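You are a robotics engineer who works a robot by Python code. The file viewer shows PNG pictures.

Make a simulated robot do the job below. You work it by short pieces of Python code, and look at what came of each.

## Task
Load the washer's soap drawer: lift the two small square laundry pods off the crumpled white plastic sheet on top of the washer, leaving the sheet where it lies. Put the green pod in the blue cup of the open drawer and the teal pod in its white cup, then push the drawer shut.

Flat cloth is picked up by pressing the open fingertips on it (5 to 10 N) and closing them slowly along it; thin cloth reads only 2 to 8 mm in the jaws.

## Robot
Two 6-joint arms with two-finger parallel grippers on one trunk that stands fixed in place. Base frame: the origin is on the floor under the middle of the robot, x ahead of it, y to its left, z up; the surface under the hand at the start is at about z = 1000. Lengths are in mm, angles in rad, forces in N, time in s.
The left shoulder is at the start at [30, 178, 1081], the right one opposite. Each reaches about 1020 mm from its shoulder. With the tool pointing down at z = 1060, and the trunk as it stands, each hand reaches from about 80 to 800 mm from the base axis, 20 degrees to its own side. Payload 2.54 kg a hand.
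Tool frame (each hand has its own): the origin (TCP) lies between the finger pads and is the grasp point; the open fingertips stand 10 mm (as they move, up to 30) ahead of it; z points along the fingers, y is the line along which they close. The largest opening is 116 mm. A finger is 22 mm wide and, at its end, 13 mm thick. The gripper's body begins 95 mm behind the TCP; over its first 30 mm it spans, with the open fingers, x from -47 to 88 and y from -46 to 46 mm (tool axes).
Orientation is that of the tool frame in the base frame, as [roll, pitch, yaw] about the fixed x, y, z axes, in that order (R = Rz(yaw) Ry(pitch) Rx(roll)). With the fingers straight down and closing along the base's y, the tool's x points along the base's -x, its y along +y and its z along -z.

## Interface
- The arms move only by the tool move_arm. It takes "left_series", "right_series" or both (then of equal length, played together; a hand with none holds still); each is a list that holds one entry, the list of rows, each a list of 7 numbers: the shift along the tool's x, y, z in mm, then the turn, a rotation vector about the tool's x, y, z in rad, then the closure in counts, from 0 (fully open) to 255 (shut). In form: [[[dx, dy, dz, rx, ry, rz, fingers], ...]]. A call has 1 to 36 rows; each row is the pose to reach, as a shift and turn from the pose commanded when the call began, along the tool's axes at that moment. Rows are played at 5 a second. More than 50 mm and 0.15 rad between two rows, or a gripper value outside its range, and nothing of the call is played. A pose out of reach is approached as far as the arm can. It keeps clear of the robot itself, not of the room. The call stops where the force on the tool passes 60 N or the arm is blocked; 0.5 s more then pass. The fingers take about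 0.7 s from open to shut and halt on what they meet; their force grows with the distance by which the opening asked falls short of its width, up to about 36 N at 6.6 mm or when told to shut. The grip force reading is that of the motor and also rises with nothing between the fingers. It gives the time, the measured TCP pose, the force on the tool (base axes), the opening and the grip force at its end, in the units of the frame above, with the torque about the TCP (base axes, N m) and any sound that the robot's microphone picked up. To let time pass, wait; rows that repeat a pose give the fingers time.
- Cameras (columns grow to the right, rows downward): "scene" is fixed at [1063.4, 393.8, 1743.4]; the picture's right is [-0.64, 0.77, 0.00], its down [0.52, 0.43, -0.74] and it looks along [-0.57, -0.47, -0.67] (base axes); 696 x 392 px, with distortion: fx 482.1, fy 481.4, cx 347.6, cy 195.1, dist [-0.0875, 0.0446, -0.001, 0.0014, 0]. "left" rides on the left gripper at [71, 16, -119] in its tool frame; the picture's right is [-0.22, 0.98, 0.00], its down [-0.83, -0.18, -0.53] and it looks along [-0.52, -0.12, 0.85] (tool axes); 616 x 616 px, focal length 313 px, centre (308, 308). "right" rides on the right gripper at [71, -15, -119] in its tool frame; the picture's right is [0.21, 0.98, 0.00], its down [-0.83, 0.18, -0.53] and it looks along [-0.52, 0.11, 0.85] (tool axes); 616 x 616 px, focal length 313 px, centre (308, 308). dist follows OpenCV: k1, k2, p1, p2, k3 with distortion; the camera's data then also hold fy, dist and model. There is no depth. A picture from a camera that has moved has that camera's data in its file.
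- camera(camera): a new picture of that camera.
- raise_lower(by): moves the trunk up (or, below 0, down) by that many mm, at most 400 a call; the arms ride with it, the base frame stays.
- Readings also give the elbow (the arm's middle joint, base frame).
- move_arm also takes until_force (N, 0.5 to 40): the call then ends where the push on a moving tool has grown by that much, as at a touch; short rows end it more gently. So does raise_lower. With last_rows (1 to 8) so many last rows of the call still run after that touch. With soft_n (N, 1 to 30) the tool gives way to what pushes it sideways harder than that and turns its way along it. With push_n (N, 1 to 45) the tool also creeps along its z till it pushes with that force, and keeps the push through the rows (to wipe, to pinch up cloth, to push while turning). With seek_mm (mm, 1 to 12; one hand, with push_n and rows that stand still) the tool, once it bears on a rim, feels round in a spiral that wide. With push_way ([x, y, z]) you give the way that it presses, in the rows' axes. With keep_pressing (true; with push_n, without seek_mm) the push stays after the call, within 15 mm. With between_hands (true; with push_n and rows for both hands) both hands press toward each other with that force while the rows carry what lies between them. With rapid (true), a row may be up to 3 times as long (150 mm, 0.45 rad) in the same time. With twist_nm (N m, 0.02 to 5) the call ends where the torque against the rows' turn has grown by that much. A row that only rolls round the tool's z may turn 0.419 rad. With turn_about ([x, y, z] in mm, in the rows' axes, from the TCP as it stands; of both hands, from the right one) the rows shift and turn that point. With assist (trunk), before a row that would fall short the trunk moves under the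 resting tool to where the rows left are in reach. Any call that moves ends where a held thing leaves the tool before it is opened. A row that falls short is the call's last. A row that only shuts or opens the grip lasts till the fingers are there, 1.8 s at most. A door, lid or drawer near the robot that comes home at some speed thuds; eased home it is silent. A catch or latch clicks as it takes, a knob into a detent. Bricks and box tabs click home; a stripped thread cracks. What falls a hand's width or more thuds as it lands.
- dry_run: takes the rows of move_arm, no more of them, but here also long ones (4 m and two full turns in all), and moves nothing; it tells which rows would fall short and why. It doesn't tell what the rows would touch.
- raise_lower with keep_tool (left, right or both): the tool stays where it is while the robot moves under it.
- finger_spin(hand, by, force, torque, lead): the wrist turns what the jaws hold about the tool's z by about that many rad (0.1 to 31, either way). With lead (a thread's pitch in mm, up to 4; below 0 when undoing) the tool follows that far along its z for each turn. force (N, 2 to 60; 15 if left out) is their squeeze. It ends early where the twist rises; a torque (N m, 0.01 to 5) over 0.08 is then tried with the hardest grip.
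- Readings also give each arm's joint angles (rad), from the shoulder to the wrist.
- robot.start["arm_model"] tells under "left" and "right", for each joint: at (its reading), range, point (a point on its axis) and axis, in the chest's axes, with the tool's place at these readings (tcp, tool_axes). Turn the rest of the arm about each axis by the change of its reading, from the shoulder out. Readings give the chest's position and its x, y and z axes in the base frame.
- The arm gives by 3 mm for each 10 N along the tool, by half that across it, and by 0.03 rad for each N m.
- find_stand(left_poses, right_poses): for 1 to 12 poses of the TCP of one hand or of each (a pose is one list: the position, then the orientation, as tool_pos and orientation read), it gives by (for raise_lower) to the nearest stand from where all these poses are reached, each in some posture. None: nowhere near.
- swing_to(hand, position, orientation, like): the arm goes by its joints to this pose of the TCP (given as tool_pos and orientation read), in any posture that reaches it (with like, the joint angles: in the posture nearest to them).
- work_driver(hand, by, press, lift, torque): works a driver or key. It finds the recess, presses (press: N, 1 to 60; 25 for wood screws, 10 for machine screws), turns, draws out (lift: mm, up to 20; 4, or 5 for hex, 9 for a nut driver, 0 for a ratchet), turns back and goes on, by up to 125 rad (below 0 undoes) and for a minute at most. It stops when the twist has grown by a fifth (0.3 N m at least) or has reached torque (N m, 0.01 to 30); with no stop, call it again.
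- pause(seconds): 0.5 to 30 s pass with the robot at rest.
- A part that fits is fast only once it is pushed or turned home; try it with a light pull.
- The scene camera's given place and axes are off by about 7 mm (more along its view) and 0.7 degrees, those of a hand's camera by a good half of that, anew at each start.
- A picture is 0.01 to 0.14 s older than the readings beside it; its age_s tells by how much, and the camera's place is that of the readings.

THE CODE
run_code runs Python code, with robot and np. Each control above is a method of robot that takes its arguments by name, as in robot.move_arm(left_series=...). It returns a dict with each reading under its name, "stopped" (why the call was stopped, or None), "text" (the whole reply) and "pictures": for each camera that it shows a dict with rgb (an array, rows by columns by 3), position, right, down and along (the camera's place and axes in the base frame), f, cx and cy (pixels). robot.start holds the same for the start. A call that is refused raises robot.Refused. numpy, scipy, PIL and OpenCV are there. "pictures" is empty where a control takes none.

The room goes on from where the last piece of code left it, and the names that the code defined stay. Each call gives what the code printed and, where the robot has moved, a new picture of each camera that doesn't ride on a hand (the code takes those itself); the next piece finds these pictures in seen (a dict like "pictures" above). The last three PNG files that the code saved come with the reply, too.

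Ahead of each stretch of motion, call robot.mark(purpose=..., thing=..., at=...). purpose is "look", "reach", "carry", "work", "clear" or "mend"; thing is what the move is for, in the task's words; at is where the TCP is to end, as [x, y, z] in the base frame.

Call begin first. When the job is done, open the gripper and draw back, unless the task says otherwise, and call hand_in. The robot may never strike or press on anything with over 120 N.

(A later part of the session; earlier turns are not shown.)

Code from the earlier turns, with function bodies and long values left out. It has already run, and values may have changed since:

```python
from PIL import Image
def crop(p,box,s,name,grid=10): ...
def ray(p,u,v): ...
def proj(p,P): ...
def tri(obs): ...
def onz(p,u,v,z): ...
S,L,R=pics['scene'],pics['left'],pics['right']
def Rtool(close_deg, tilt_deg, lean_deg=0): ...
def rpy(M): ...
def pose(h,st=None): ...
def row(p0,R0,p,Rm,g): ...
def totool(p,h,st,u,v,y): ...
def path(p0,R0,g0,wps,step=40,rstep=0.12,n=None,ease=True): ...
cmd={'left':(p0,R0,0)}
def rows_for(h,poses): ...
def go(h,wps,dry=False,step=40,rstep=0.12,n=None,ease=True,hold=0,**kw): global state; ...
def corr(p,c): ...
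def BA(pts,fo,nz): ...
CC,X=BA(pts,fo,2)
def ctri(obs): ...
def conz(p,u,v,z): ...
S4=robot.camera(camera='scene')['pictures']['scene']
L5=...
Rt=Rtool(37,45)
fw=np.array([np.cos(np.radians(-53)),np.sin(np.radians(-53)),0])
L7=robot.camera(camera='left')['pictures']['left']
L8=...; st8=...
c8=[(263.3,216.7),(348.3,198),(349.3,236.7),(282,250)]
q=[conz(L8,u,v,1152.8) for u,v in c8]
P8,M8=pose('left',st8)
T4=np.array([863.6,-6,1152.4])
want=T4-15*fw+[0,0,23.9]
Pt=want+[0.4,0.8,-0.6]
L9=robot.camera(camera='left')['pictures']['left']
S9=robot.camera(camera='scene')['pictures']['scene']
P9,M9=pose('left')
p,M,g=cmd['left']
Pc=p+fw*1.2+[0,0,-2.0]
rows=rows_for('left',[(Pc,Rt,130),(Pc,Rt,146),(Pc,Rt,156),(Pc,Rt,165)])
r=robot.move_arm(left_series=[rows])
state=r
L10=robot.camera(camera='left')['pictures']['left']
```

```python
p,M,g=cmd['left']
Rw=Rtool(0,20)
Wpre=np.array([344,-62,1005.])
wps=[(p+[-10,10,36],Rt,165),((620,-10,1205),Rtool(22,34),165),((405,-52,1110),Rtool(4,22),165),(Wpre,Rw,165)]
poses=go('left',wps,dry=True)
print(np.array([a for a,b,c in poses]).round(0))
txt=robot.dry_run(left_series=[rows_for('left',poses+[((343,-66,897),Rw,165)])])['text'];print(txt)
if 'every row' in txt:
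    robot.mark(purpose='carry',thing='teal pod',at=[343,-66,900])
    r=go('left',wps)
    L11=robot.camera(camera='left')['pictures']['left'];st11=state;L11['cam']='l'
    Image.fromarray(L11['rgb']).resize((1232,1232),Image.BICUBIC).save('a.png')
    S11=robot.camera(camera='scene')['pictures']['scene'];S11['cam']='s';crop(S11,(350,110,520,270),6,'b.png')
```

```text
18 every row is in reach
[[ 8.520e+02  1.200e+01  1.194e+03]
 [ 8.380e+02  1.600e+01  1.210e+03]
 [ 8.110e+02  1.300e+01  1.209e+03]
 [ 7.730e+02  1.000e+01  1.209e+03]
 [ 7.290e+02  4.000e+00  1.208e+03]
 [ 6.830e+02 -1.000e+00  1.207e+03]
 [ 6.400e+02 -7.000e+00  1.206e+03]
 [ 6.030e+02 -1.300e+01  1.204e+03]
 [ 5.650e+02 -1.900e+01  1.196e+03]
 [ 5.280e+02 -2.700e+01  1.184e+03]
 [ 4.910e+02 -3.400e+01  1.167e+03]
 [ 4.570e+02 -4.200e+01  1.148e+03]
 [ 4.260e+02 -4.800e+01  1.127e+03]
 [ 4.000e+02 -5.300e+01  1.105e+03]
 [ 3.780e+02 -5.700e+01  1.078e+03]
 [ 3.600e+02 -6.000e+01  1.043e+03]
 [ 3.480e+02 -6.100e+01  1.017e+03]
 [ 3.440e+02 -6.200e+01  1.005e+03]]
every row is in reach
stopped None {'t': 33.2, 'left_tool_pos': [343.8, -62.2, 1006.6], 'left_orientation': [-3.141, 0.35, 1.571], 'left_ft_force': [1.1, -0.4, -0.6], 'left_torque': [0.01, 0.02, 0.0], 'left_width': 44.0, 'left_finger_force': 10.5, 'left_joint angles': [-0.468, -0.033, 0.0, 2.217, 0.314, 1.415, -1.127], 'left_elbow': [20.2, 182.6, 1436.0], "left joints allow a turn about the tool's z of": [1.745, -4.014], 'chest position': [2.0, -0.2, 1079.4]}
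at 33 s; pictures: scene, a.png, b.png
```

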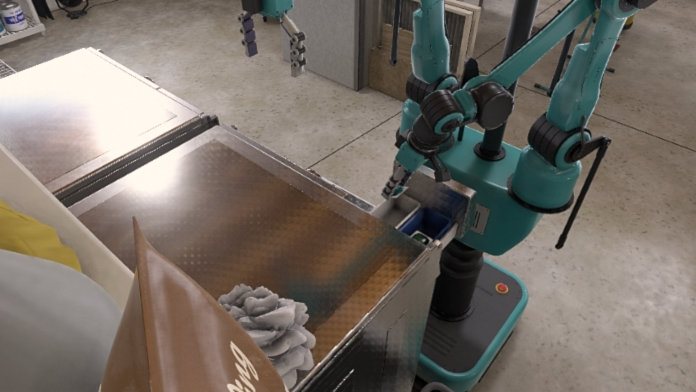

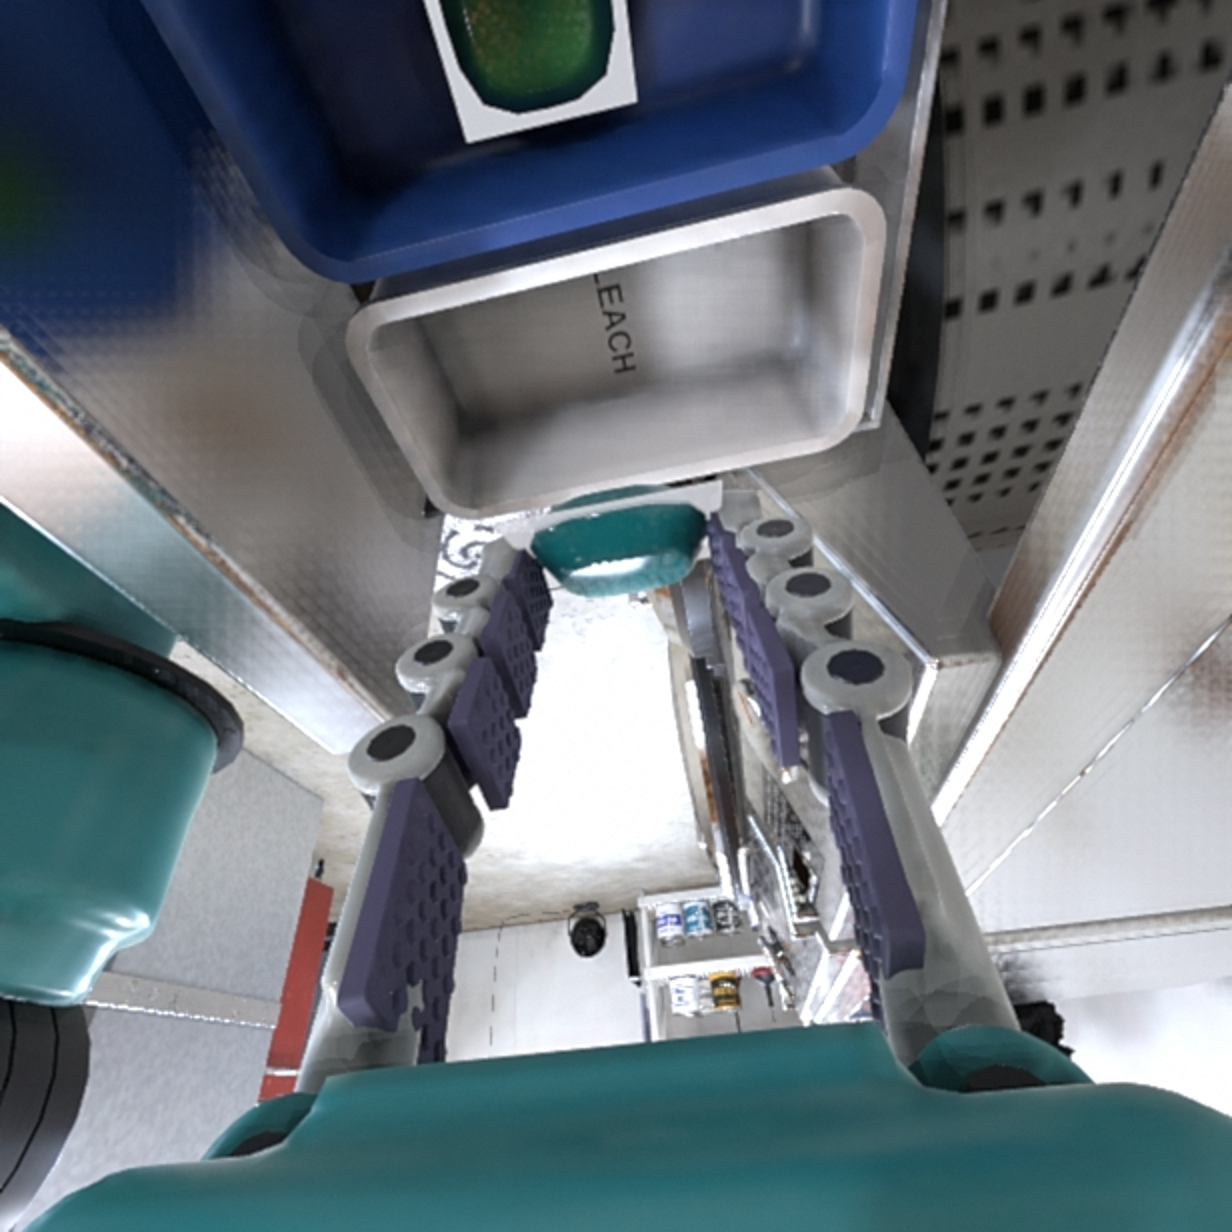

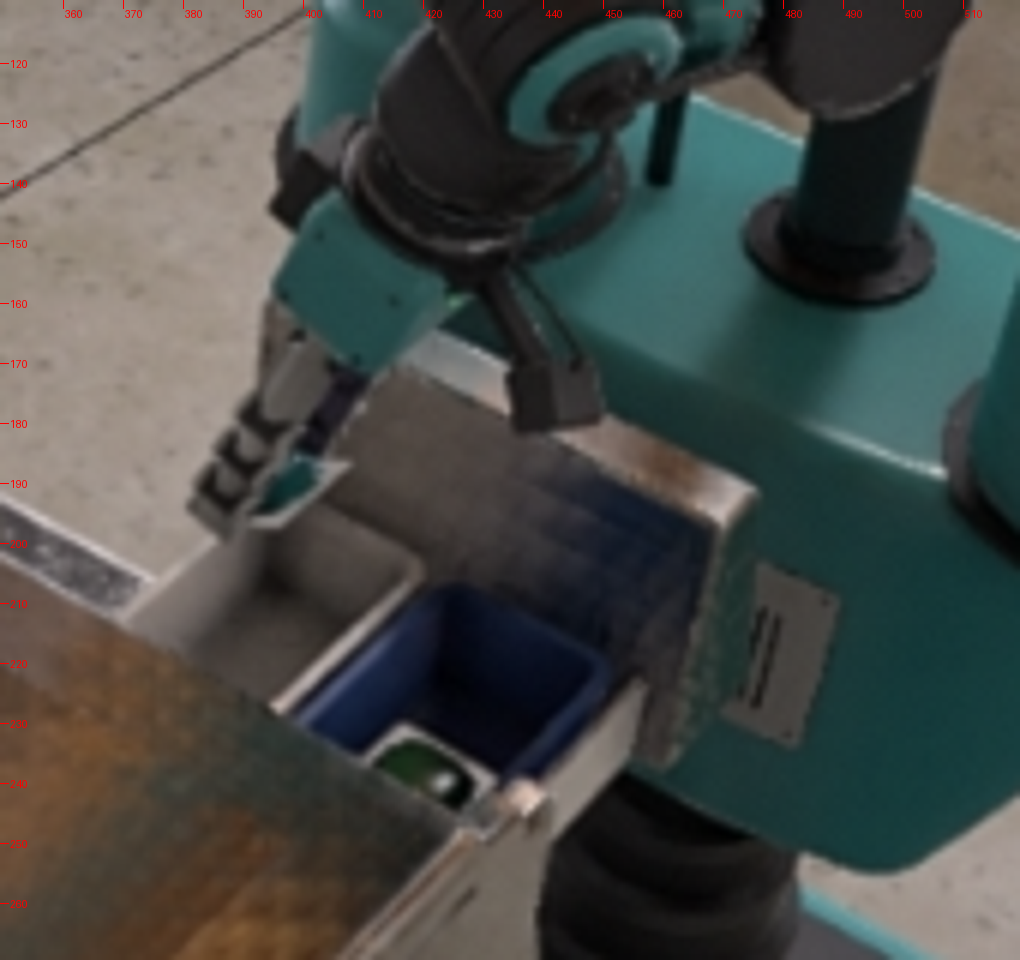

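```python
z=912
near=[conz(L11,u/2,v/2,z) for u,v in [(450,308),(600,273),(790,226)]];far=[conz(L11,u/2,v/2,z) for u,v in [(560,488),(780,446)]]
print(near,far)
yc=(np.mean(near,0)[1]+np.mean(far,0)[1])/2;print(yc)
if abs(yc+67)<5:
    y=(yc-67)/2+2
    P_mid=np.array([343.5,y,925.]);P_low=np.array([343.5,y,895.])
    r=go('left',[(P_mid,Rw,165)],step=28,n=4)
    if not r['stopped']:
        r=go('left',[(P_low,Rw,165)],step=6,ease=False,until_force=2.0)
    L12=robot.camera(camera='left')['pictures']['left'];st12=state;L12['cam']='l'
    Image.fromarray(L12['rgb']).resize((1232,1232),Image.BICUBIC).save('a.png')
```

```text
[array([307.9, -30.8, 912. ]), array([351.6, -31.4, 912. ]), array([403.8, -31.3, 912. ])] [array([ 320.4, -102.1,  912. ]), array([ 401.4, -103.8,  912. ])]
-67.05833333333332
stopped None {'t': 34.6, 'left_tool_pos': [342.4, -65.9, 924.6], 'left_orientation': [-3.14, 0.351, 1.571], 'left_ft_force': [0.0, 0.4, -0.1], 'left_torque': [0.03, -0.03, 0.01], 'left_width': 44.0, 'left_finger_force': 10.2, 'left_joint angles': [-0.478, 0.192, 0.0, 2.55, 0.314, 1.412, -1.119], 'left_elbow': [90.0, 147.0, 1430.0], "left joints allow a turn about the tool's z of": [1.745, -4.014], 'chest position': [2.1, -0.2, 1079.4]}
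stopped stopped in row 5 (left hand): the force on the tool changed by as much as was asked; the commanded pose now lies on the row's line, as far along as the tool got {'t': 36.6, 'left_tool_pos': [343.1, -66.6, 900.1], 'left_orientation': [-3.141, 0.348, 1.57], 'left_ft_force': [-0.1, 0.6, -0.4], 'left_torque': [0.0, 0.0, 0.03], 'left_width': 44.0, 'left_finger_force': 10.1, 'left_joint angles': [-0.478, 0.281, 0.0, 2.656, 0.312, 1.412, -1.117], 'left_elbow': [116.6, 134.0, 1420.9], "left joints allow a turn about the tool's z of": [1.745, -4.014], 'chest position': [2.1, -0.3, 1079.3]}
at 37 s; pictures: scene, a.png
```

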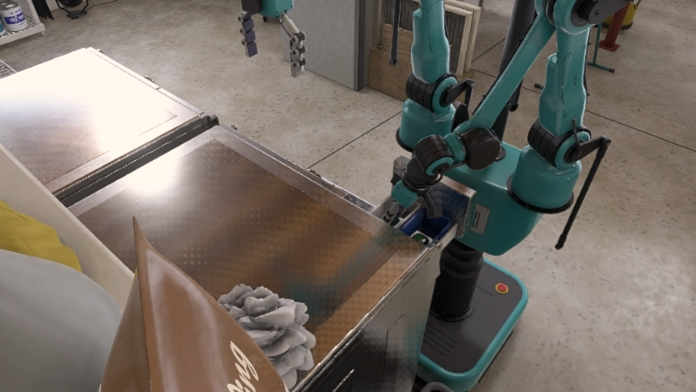

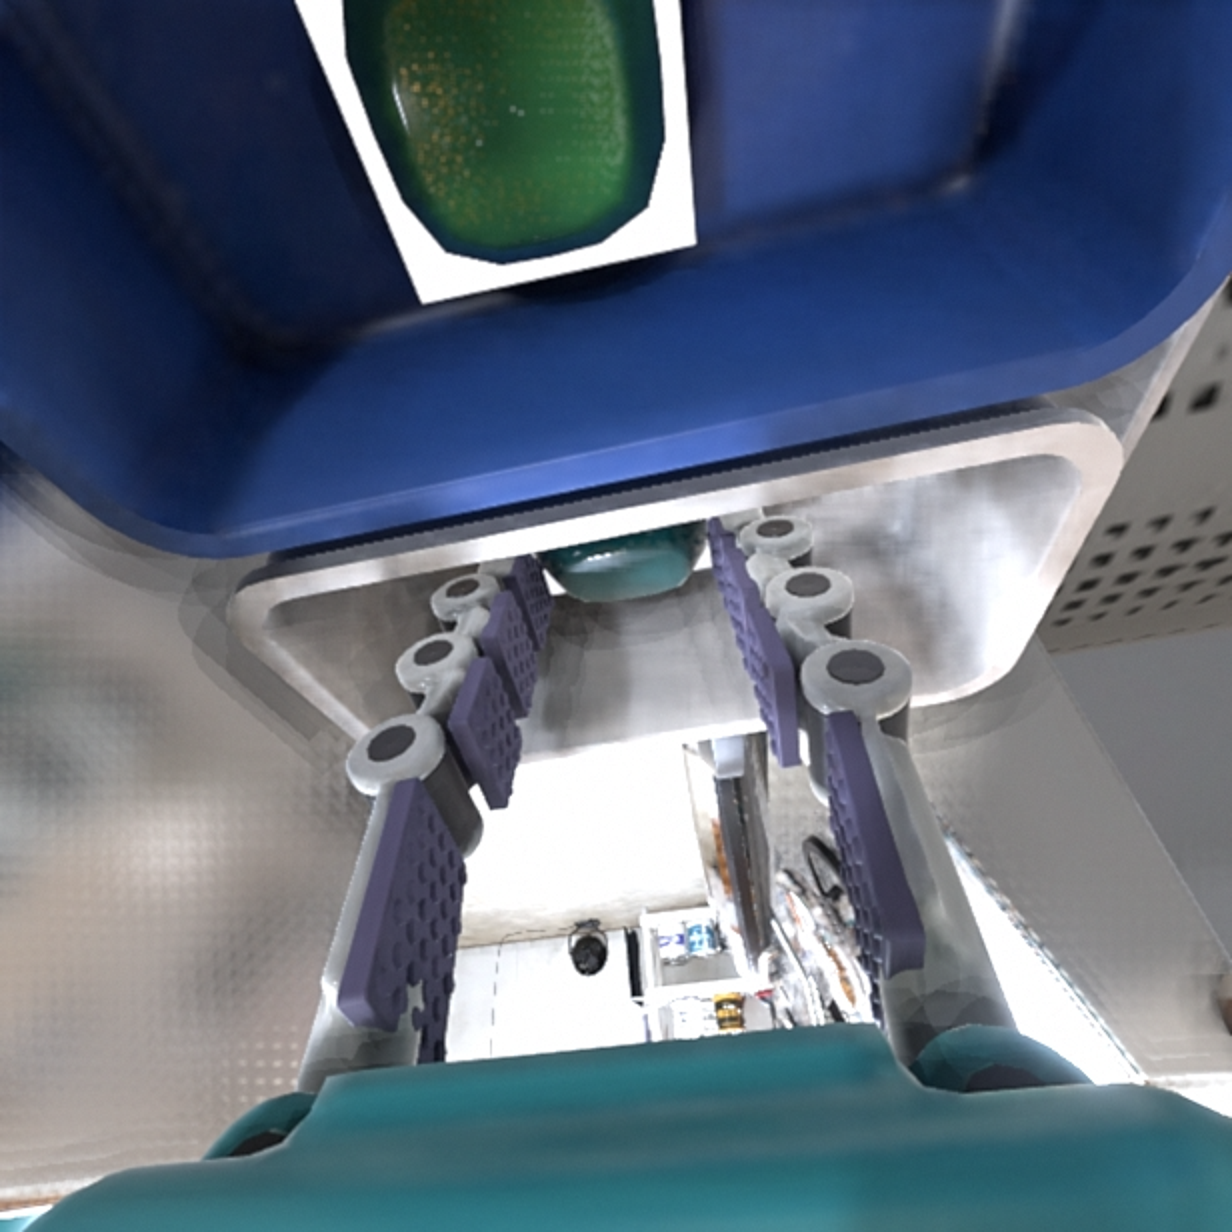

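```python
p,M,g=cmd['left']
out=p+[0,10,110]
robot.mark(purpose='clear',thing='teal pod',at=list(map(float,out)))
poses=[(p,Rw,143),(p,Rw,124),(p+[0,1,12],Rw,124),(p+[0,4,46],Rw,124),(p+[0,8,84],Rw,124),(out,Rw,124)]
r=robot.move_arm(left_series=[rows_for('left',poses)]);state=r;cmd['left']=(out,Rw,124)
print(r['text'][:330],out)
L13=robot.camera(camera='left')['pictures']['left'];st13=state;L13['cam']='l'
Image.fromarray(L13['rgb']).resize((1232,1232),Image.BICUBIC).save('a.png')
crop(L5,(0,90,200,290),5,'b.png');crop(L7,(0,100,200,300),5,'c.png')
```

```text
t: 38.6
left_tool_pos: [343.3, -58.1, 1009.1]
left_orientation: [-3.139, 0.348, 1.57]
left_ft_force: [0.1, -0.1, 0.0]
left_torque: [-0.03, 0.01, -0.02]
left_width: 60.1
left_finger_force: 0.0
left_joint angles: [-0.457, -0.045, 0.0, 2.203, 0.316, 1.421, -1.138]
left_elbow: [15.6, 185.8, 1431.9]
right_tool_pos: [503.0, -264.9, 13 [ 343.1  -56.6 1010.1]
at 39 s; pictures: scene, a.png, b.png, c.png
```

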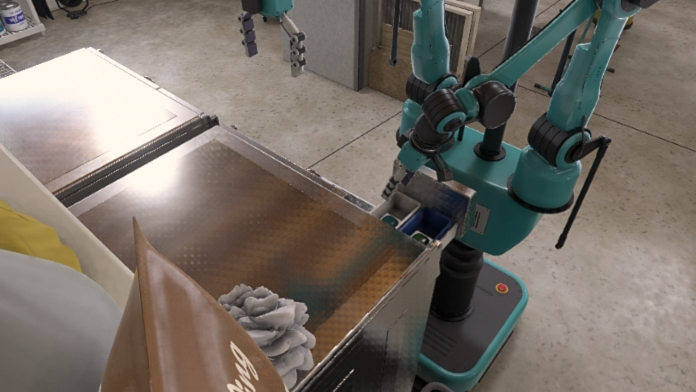

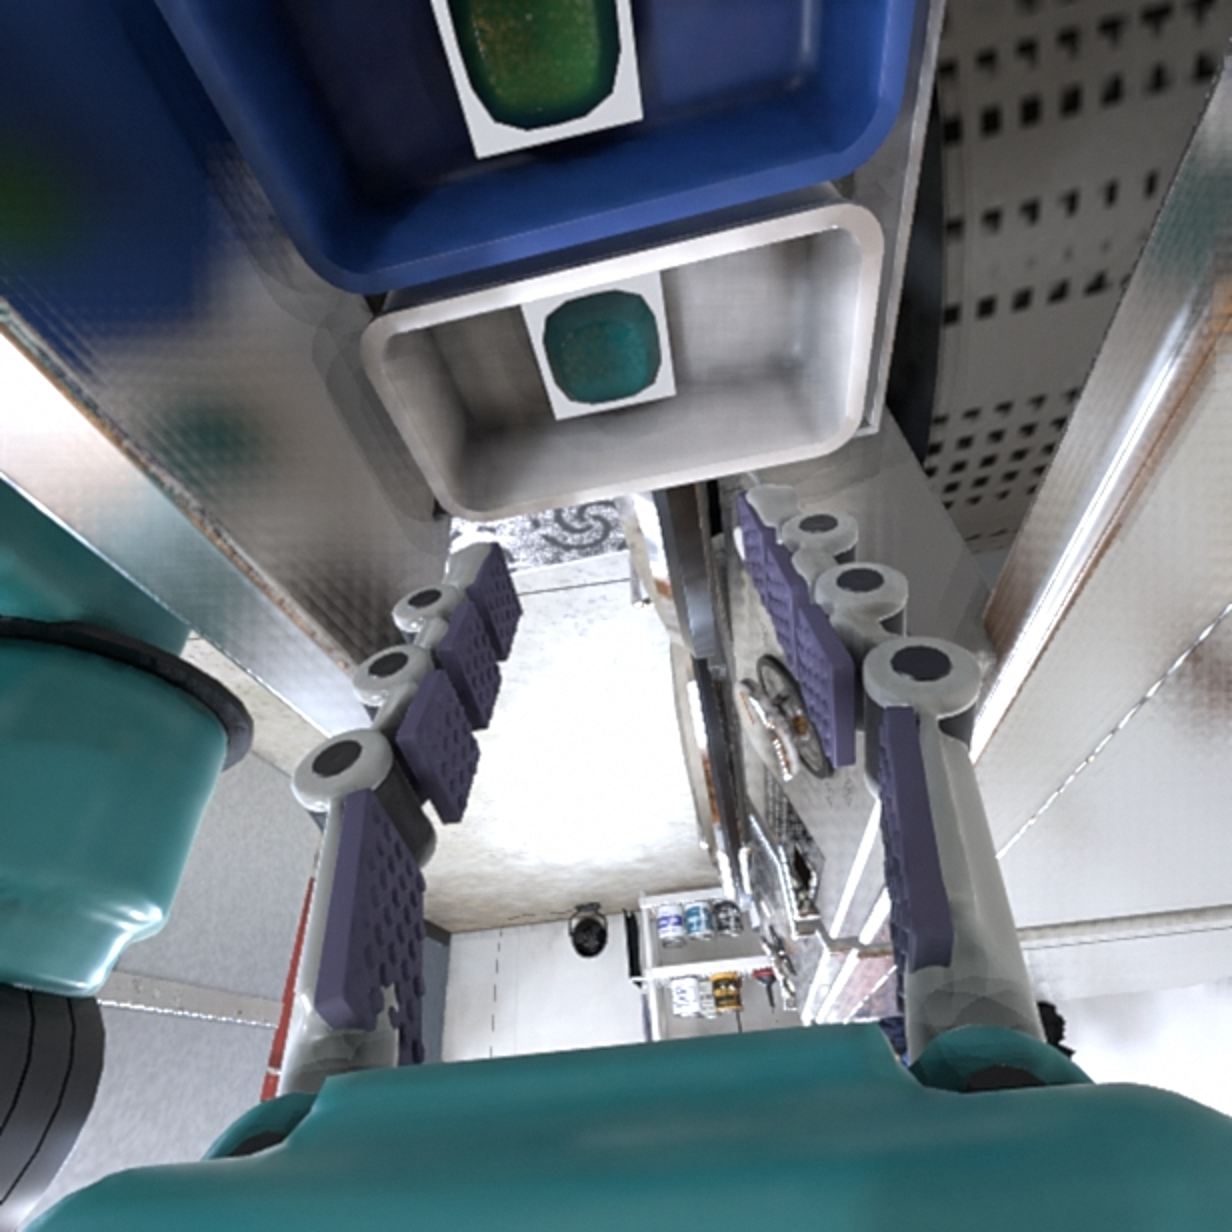

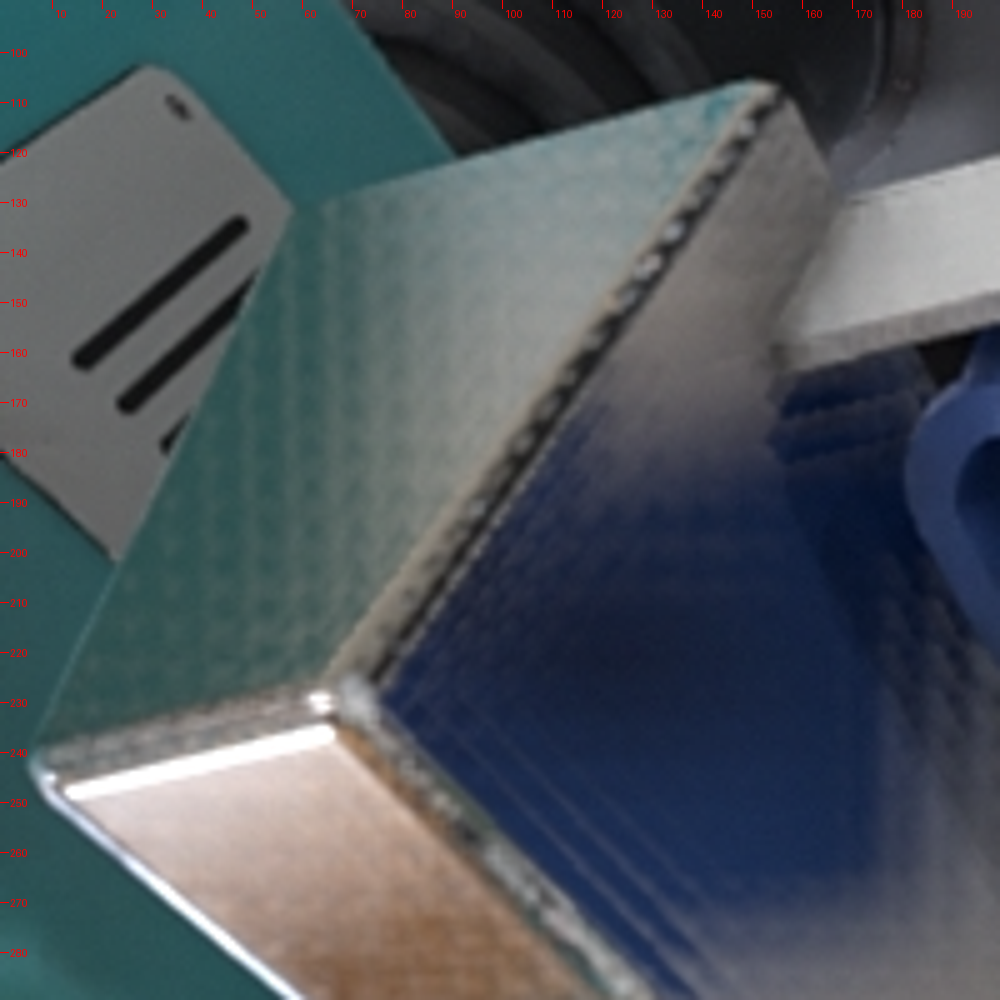

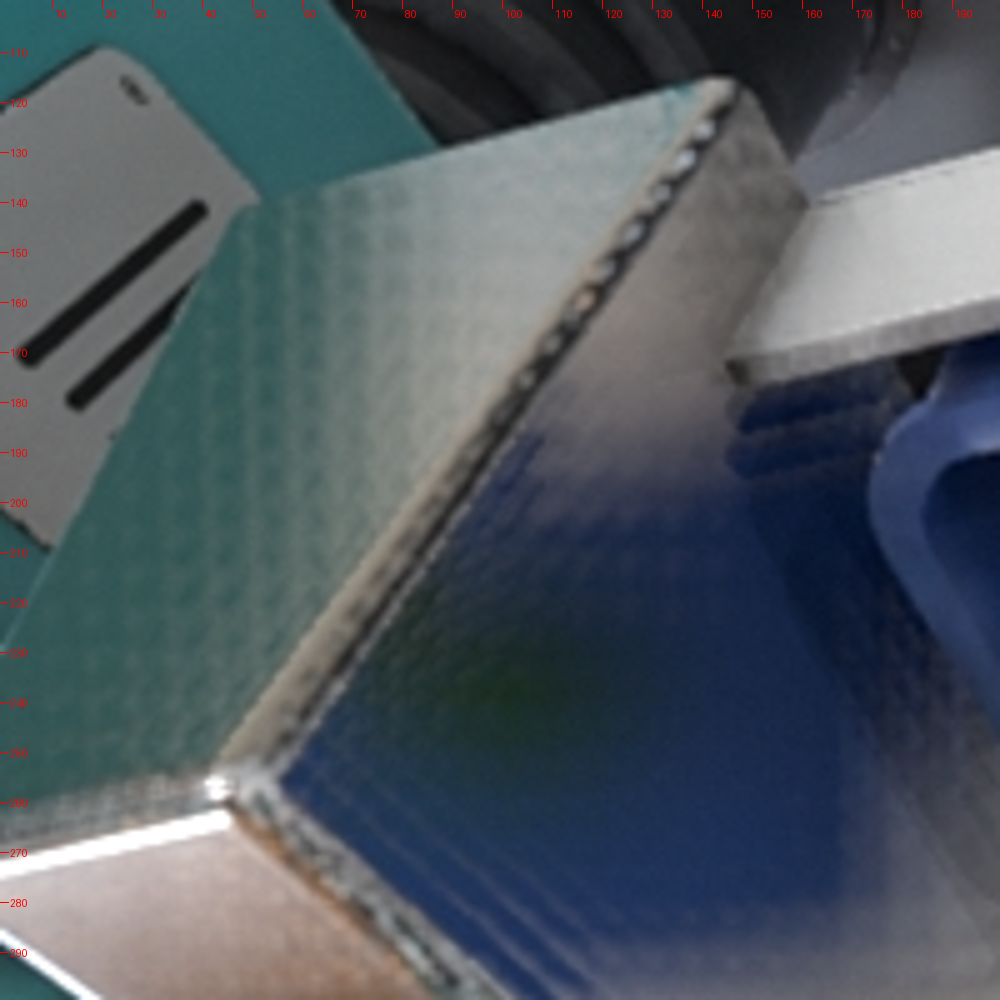

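```python
print('inner top',ctri([(L5,70,229),(L7,49,256.5),(S,469,197.5)]),ctri([(L5,70,229),(L7,49,256.5)]))
print('inner bot',ctri([(L5,152,106),(L7,144.5,115.5),(S,461,238)]),ctri([(L5,152,106),(L7,144.5,115.5)]))
print('outer bot',ctri([(L5,58,131.5),(L7,47,141.5)]))
print('chest plate corner',ctri([(L5,30,102.5),(L7,21,108.5),(S,482,234.5)]))
def cony(p,u,v,y):
    o,d=ray(corr(p,CC[p['cam']]),u,v);return (o+d*(y-o[1])/d[1]).round(1)
for y in (84,88):
    print(y,[cony(L5,u,v,y) for u,v in [(70,229),(6,242),(58,131.5),(152,106)]],[cony(L7,u,v,y) for u,v in [(49,256.5),(47,141.5),(144.5,115.5)]])
    print('  cheek',[cony(L5,u/2,v/2,y+12) for u,v in [(672,30),(775,42),(875,122),(1003,70),(1115,88)]])
for P in [(190,-15,980),(200,-15,1000),(180,-15,980),(190,-15,1070),(190,20,980),(190,50,980)]:
    for nm,Rm in [('c0',Rtool(0,0)),('c0 t20',Rtool(0,20)),('c90',Rtool(90,0)),('c45',Rtool(45,0))]:
        print(P,nm,robot.dry_run(left_series=[rows_for('left',[(P,Rm,255)])])['text'][:230])
```

```text
inner top (array([267.7,  89.3, 998.4]), [[0.8, -3.7], [1.8, -1.3], [-0.0, -0.9]]) (array([262.5,  86.4, 994.4]), [[-0.9, -0.6], [1.0, 0.5]])
inner bot (array([254.2,  85.6, 846.5]), [[-1.7, -2.1], [-1.1, -1.8], [-1.0, -0.4]]) (array([256.8,  85.5, 852. ]), [[-0.2, -0.3], [0.3, 0.3]])
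outer bot (array([187.1,  86.5, 854.8]), [[-0.3, -0.4], [0.4, 0.4]])
chest plate corner (array([ 86.9,  86. , 719.7]), [[0.1, 0.3], [1.7, 0.3], [0.4, -0.1]])
84 [array([258.9,  84. , 990.3]), array([228.6,  84. , 988.5]), array([179.9,  84. , 844.4]), array([254.3,  84. , 845.7])] [array([257.5,  84. , 989.9]), array([178.1,  84. , 843. ]), array([253.3,  84. , 844.6])]
  cheek [array([391.8,  96. , 796.2]), array([414.2,  96. , 859. ]), array([413.1,  96. , 949.8]), array([442.,  96., 939.]), array([449.2,  96. , 965. ])]
88 [array([266.2,  88. , 998.3]), array([238. ,  88. , 996.7]), array([192.9,  88. , 863. ]), array([261.9,  88. , 864.2])] [array([264.8,  88. , 996.7]), array([191. ,  88. , 860.1]), array([261. ,  88. , 861.6])]
  cheek [array([388.8, 100. , 824.4]), array([409.2, 100. , 881.4]), array([408.1, 100. , 963.8]), array([434.4, 100. , 953.9]), array([440.9, 100. , 977.5])]
(190, -15, 980) c0 every row is in reach
(190, -15, 980) c0 t20 every row is in reach
(190, -15, 980) c90 every row is in reach
(190, -15, 980) c45 every row is in reach
(200, -15, 1000) c0 every row is in reach
(200, -15, 1000) c0 t20 every row is in reach
(200, -15, 1000) c90 every row is in reach
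(200, -15, 1000) c45 every row is in reach
(180, -15, 980) c0 every row is in reach
(180, -15, 980) c0 t20 every row is in reach
(180, -15, 980) c90 every row is in reach
(180, -15, 980) c45 every row is in reach
(190, -15, 1070) c0 every row is in reach
(190, -15, 1070) c0 t20 every row is in reach
(190, -15, 1070) c90 every row is in reach
(190, -15, 1070) c45 every row is in reach
(190, 20, 980) c0 every row is in reach
(190, 20, 980) c0 t20 every row is in reach
(190, 20, 980) c90 every row is in reach
(190, 20, 980) c45 every row is in reach
(190, 50, 980) c0 every row is in reach
(190, 50, 980) c0 t20 every row is in reach
(190, 50, 980) c90 every row is in reach
(190, 50, 980) c45 every row is in reach
at 39 s; pictures: scene
```

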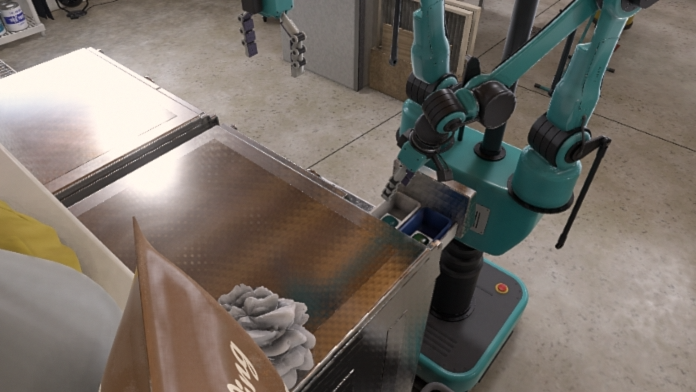

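```python
Rp=Rtool(0,5)
wps=[((305,-46,1052),Rtool(0,15),170),((225,-24,1055),Rtool(0,8),235),((192,-14,1025),Rp,250)]
poses=go('left',wps,dry=True,step=35)
print(np.array([a for a,b,c in poses]).round(0))
txt=robot.dry_run(left_series=[rows_for('left',poses+[((192,-14,990),Rp,250),((300,-14,990),Rp,250),((415,-14,990),Rp,250)])])['text'];print(txt)
if 'every row' in txt:
    robot.mark(purpose='reach',thing='soap drawer',at=[200,-14,990])
    r=go('left',wps,step=35)
    L14=robot.camera(camera='left')['pictures']['left'];st14=state;L14['cam']='l'
    Image.fromarray(L14['rgb']).resize((1232,1232),Image.BICUBIC).save('a.png')
```

```text
8 every row is in reach
[[ 336.  -55. 1023.]
 [ 317.  -49. 1047.]
 [ 294.  -43. 1053.]
 [ 265.  -35. 1054.]
 [ 236.  -27. 1055.]
 [ 212.  -20. 1049.]
 [ 198.  -16. 1033.]
 [ 192.  -14. 1025.]]
every row is in reach
stopped None {'t': 41.0, 'left_tool_pos': [190.3, -13.6, 1025.0], 'left_orientation': [3.137, 0.091, 1.576], 'left_ft_force': [-0.9, 0.2, 0.4], 'left_torque': [0.01, 0.0, 0.02], 'left_width': 7.6, 'left_finger_force': 0.1, 'left_joint angles': [-0.826, -0.506, 0.0, 1.948, 0.058, 1.501, -0.742], 'left_elbow': [-85.2, 303.9, 1391.0], "left joints allow a turn about the tool's z of": [2.269, -3.665], 'chest position': [1.9, 1.3, 1080.3]}
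at 41 s; pictures: scene, a.png
```

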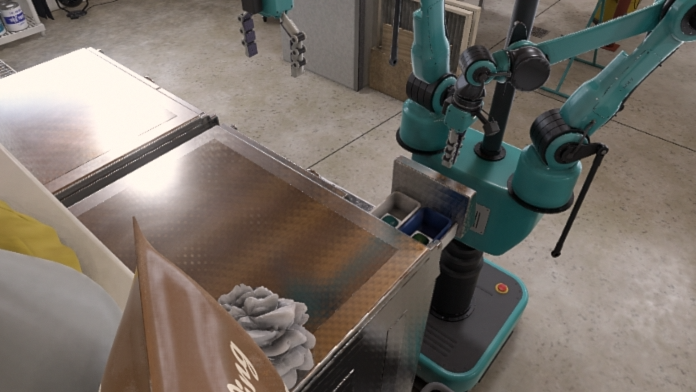

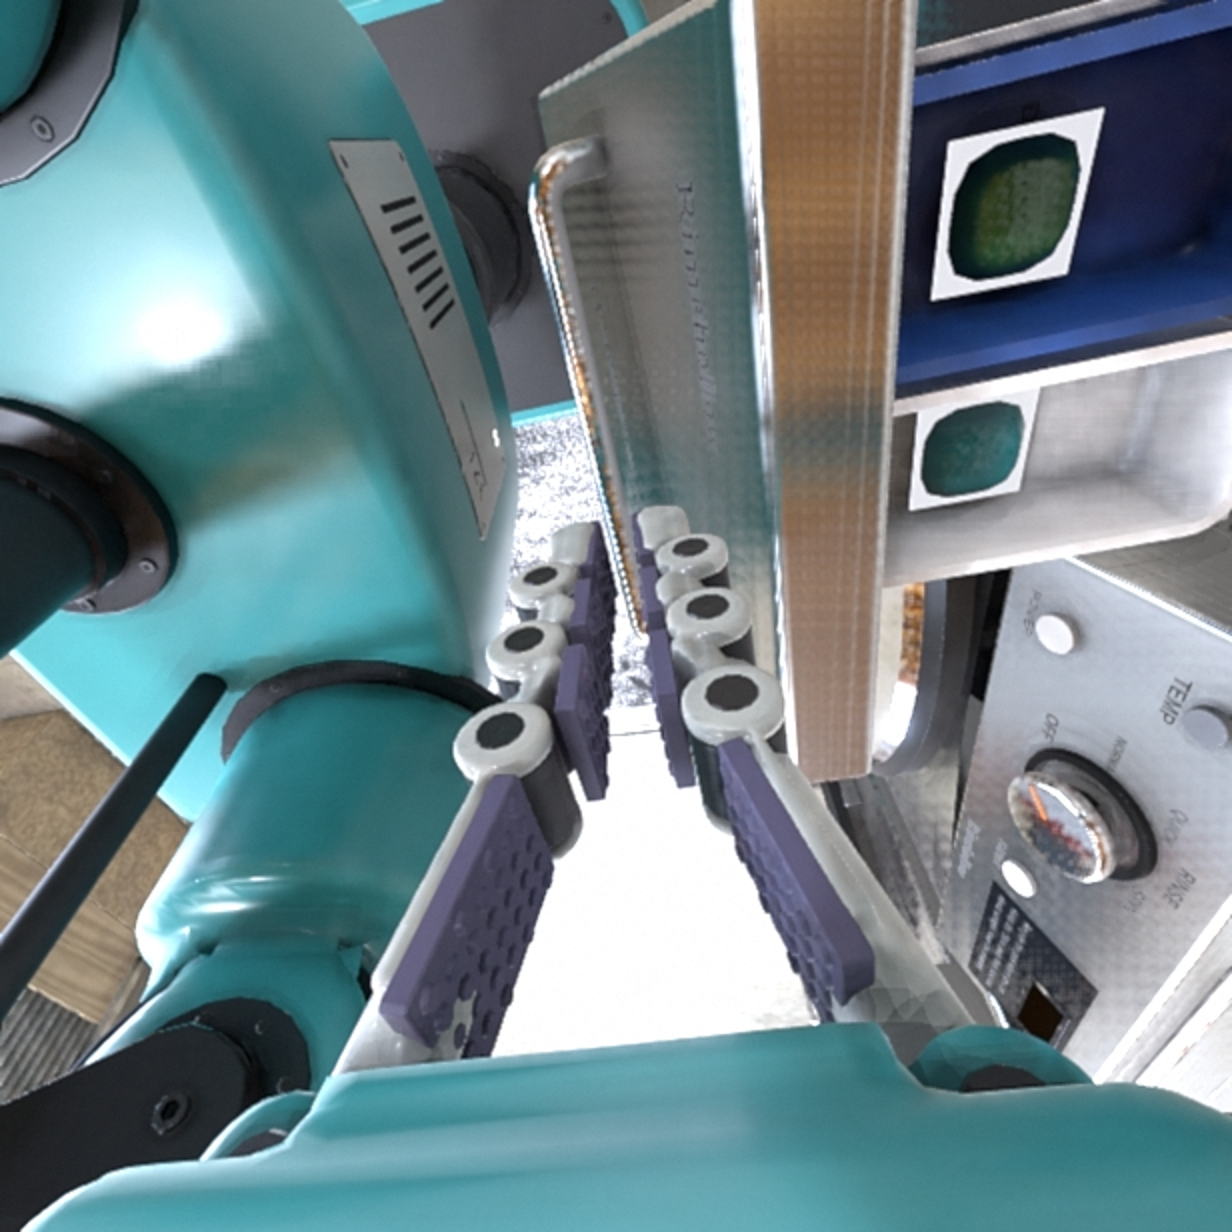

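```python
o,d=ray(corr(L14,CC['l']),595/2,155/2)
n=np.array([1,0,-0.329]);t=(186-0.329*853-n@o)/(n@d);print('handle foot',o+t*d)
hz=(o+t*d)[2]
if hz<930:
    robot.mark(purpose='work',thing='soap drawer',at=[402,-14,990])
    xs=[(193,1010),(195,994),(200,990),(206,990),(214,990),(226,990),(242,990),(261,990),(281,990),(301,990),(321,990),(340,990),(356,990),(368,990),(376,990)]
    poses=[(np.array([x,-14,z],float),Rp,250) for x,z in xs]
    r=robot.move_arm(left_series=[rows_for('left',poses)]);state=r;cmd['left']=poses[-1]
    print(r['stopped'],r['text'][:420])
    L15=robot.camera(camera='left')['pictures']['left'];st15=state;L15['cam']='l'
    Image.fromarray(L15['rgb']).resize((1232,1232),Image.BICUBIC).save('a.png')
    S15=robot.camera(camera='scene')['pictures']['scene'];S15['cam']='s';crop(S15,(320,140,490,290),6,'b.png')
```

```text
handle foot [200.65945411  66.18015319 897.55761127]
None t: 44.5
left_tool_pos: [374.1, -12.9, 990.4]
left_orientation: [-3.14, 0.088, 1.573]
left_ft_force: [-3.3, -0.6, 3.2]
left_torque: [-0.02, 0.08, 0.03]
left_width: 1.6
left_finger_force: 0.1
left_joint angles: [-0.461, 0.061, 0.0, 2.22, 0.079, 1.531, -1.108]
left_elbow: [50.0, 172.3, 1433.5]
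right_tool_pos: [502.5, -265.0, 1310.9]
right_orientation: [-3.14, -0.001, -3.141]
right_ft_force: [1.5, 0.0, 0.9]
right_torque:
at 44 s; pictures: scene, a.png, b.png
```

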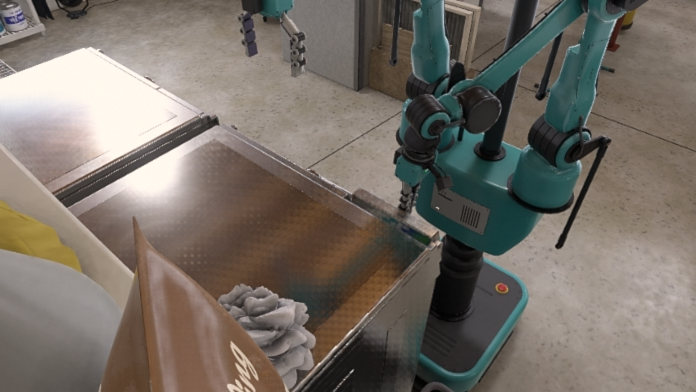

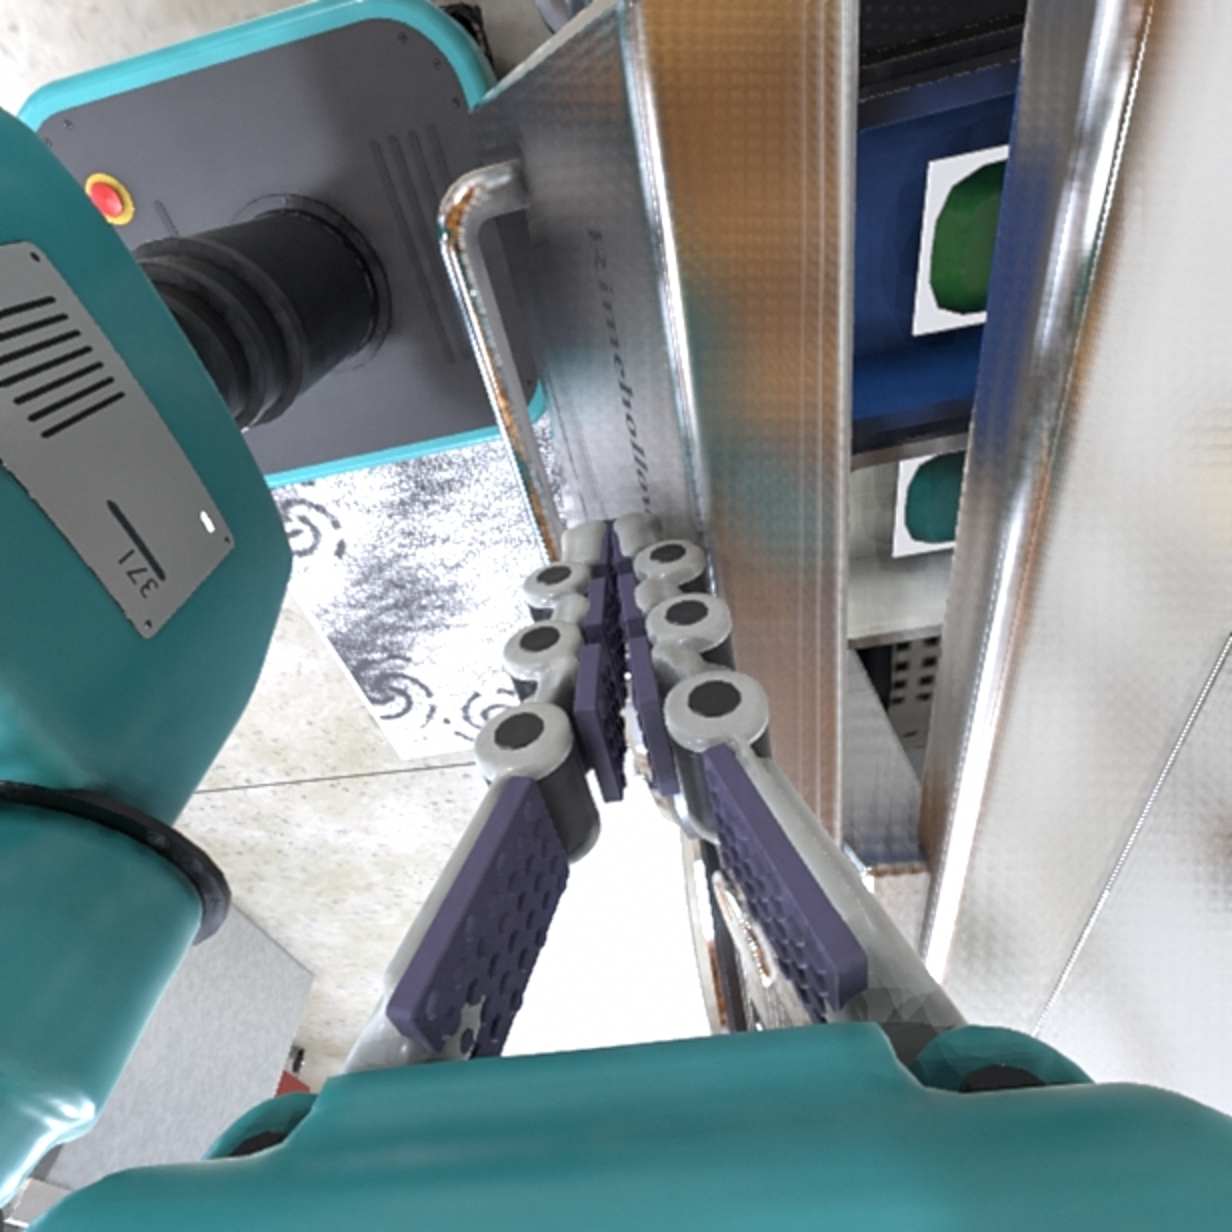

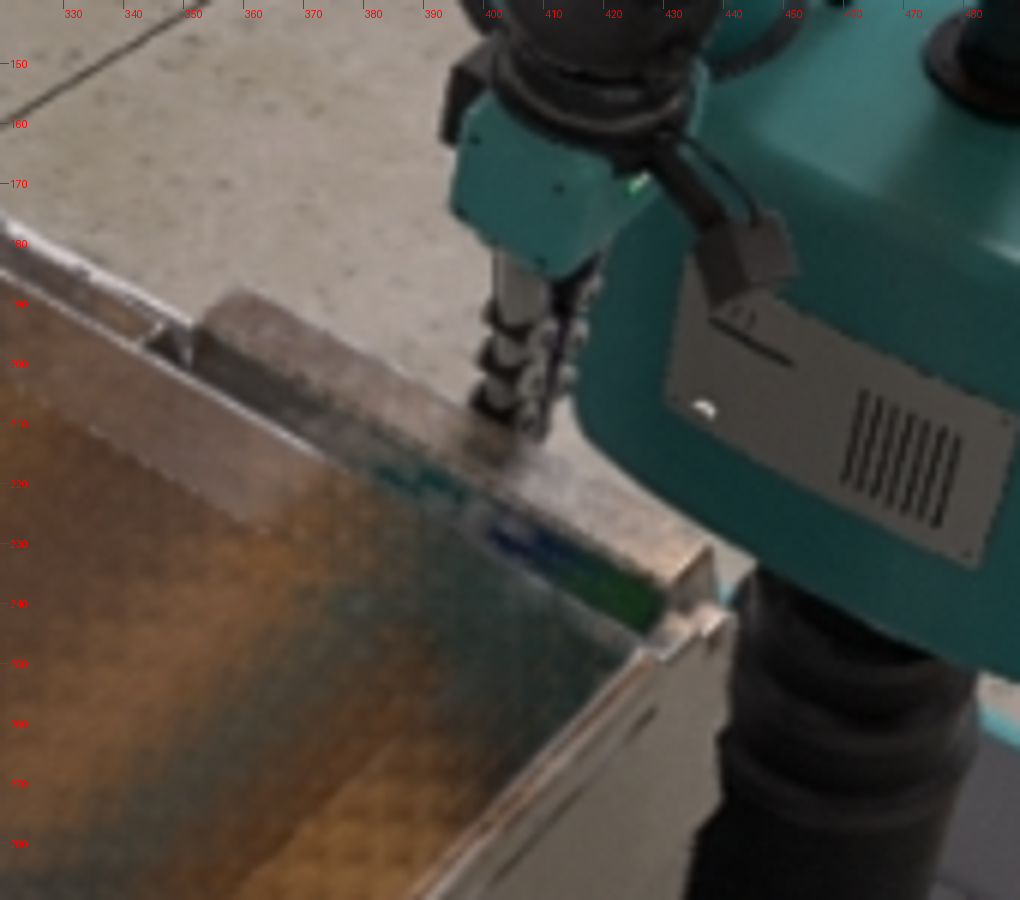

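```python
r=go('left',[((418,-14,990),Rp,250)],step=5,ease=False,until_force=10)
print(r['text'][:250]); print([l for l in r['text'].split('\n') if 'sound' in l or 'heard' in l])
L16=robot.camera(camera='left')['pictures']['left'];st16=state;L16['cam']='l'
Image.fromarray(L16['rgb']).resize((1232,1232),Image.BICUBIC).save('a.png')
S16=robot.camera(camera='scene')['pictures']['scene'];S16['cam']='s';crop(S16,(300,140,470,290),6,'b.png')
```

```text
stopped stopped in row 9 (left hand): the force on the tool changed by as much as was asked; the commanded pose now lies on the row's line, as far along as the tool got {'t': 47.0, 'left_tool_pos': [410.8, -14.3, 991.1], 'left_orientation': [-3.132, 0.088, 1.575], 'left_ft_force': [-4.9, 0.4, 1.4], 'left_torque': [-0.02, 0.08, 0.05], 'left_width': 1.9, 'left_finger_force': 1.6, 'left_joint angles': [-0.419, 0.157, 0.0, 2.208, 0.084, 1.543, -1.148], 'left_elbow': [81.2, 156.8, 1427.7], "left joints allow a turn about the tool's z of": [1.745, -4.014], 'chest position': [2.1, 1.1, 1080.3]}
t: 47.0
left_tool_pos: [410.8, -14.3, 991.1]
left_orientation: [-3.132, 0.088, 1.575]
left_ft_force: [-4.9, 0.4, 1.4]
left_torque: [-0.02, 0.08, 0.05]
left_width: 1.9
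left_finger_force: 1.6
left_joint angles: [-0.419, 0.157, 0.0, 2.208, 0.084, 1.543,
['heard: thud']
at 47 s; pictures: scene, a.png, b.png
```

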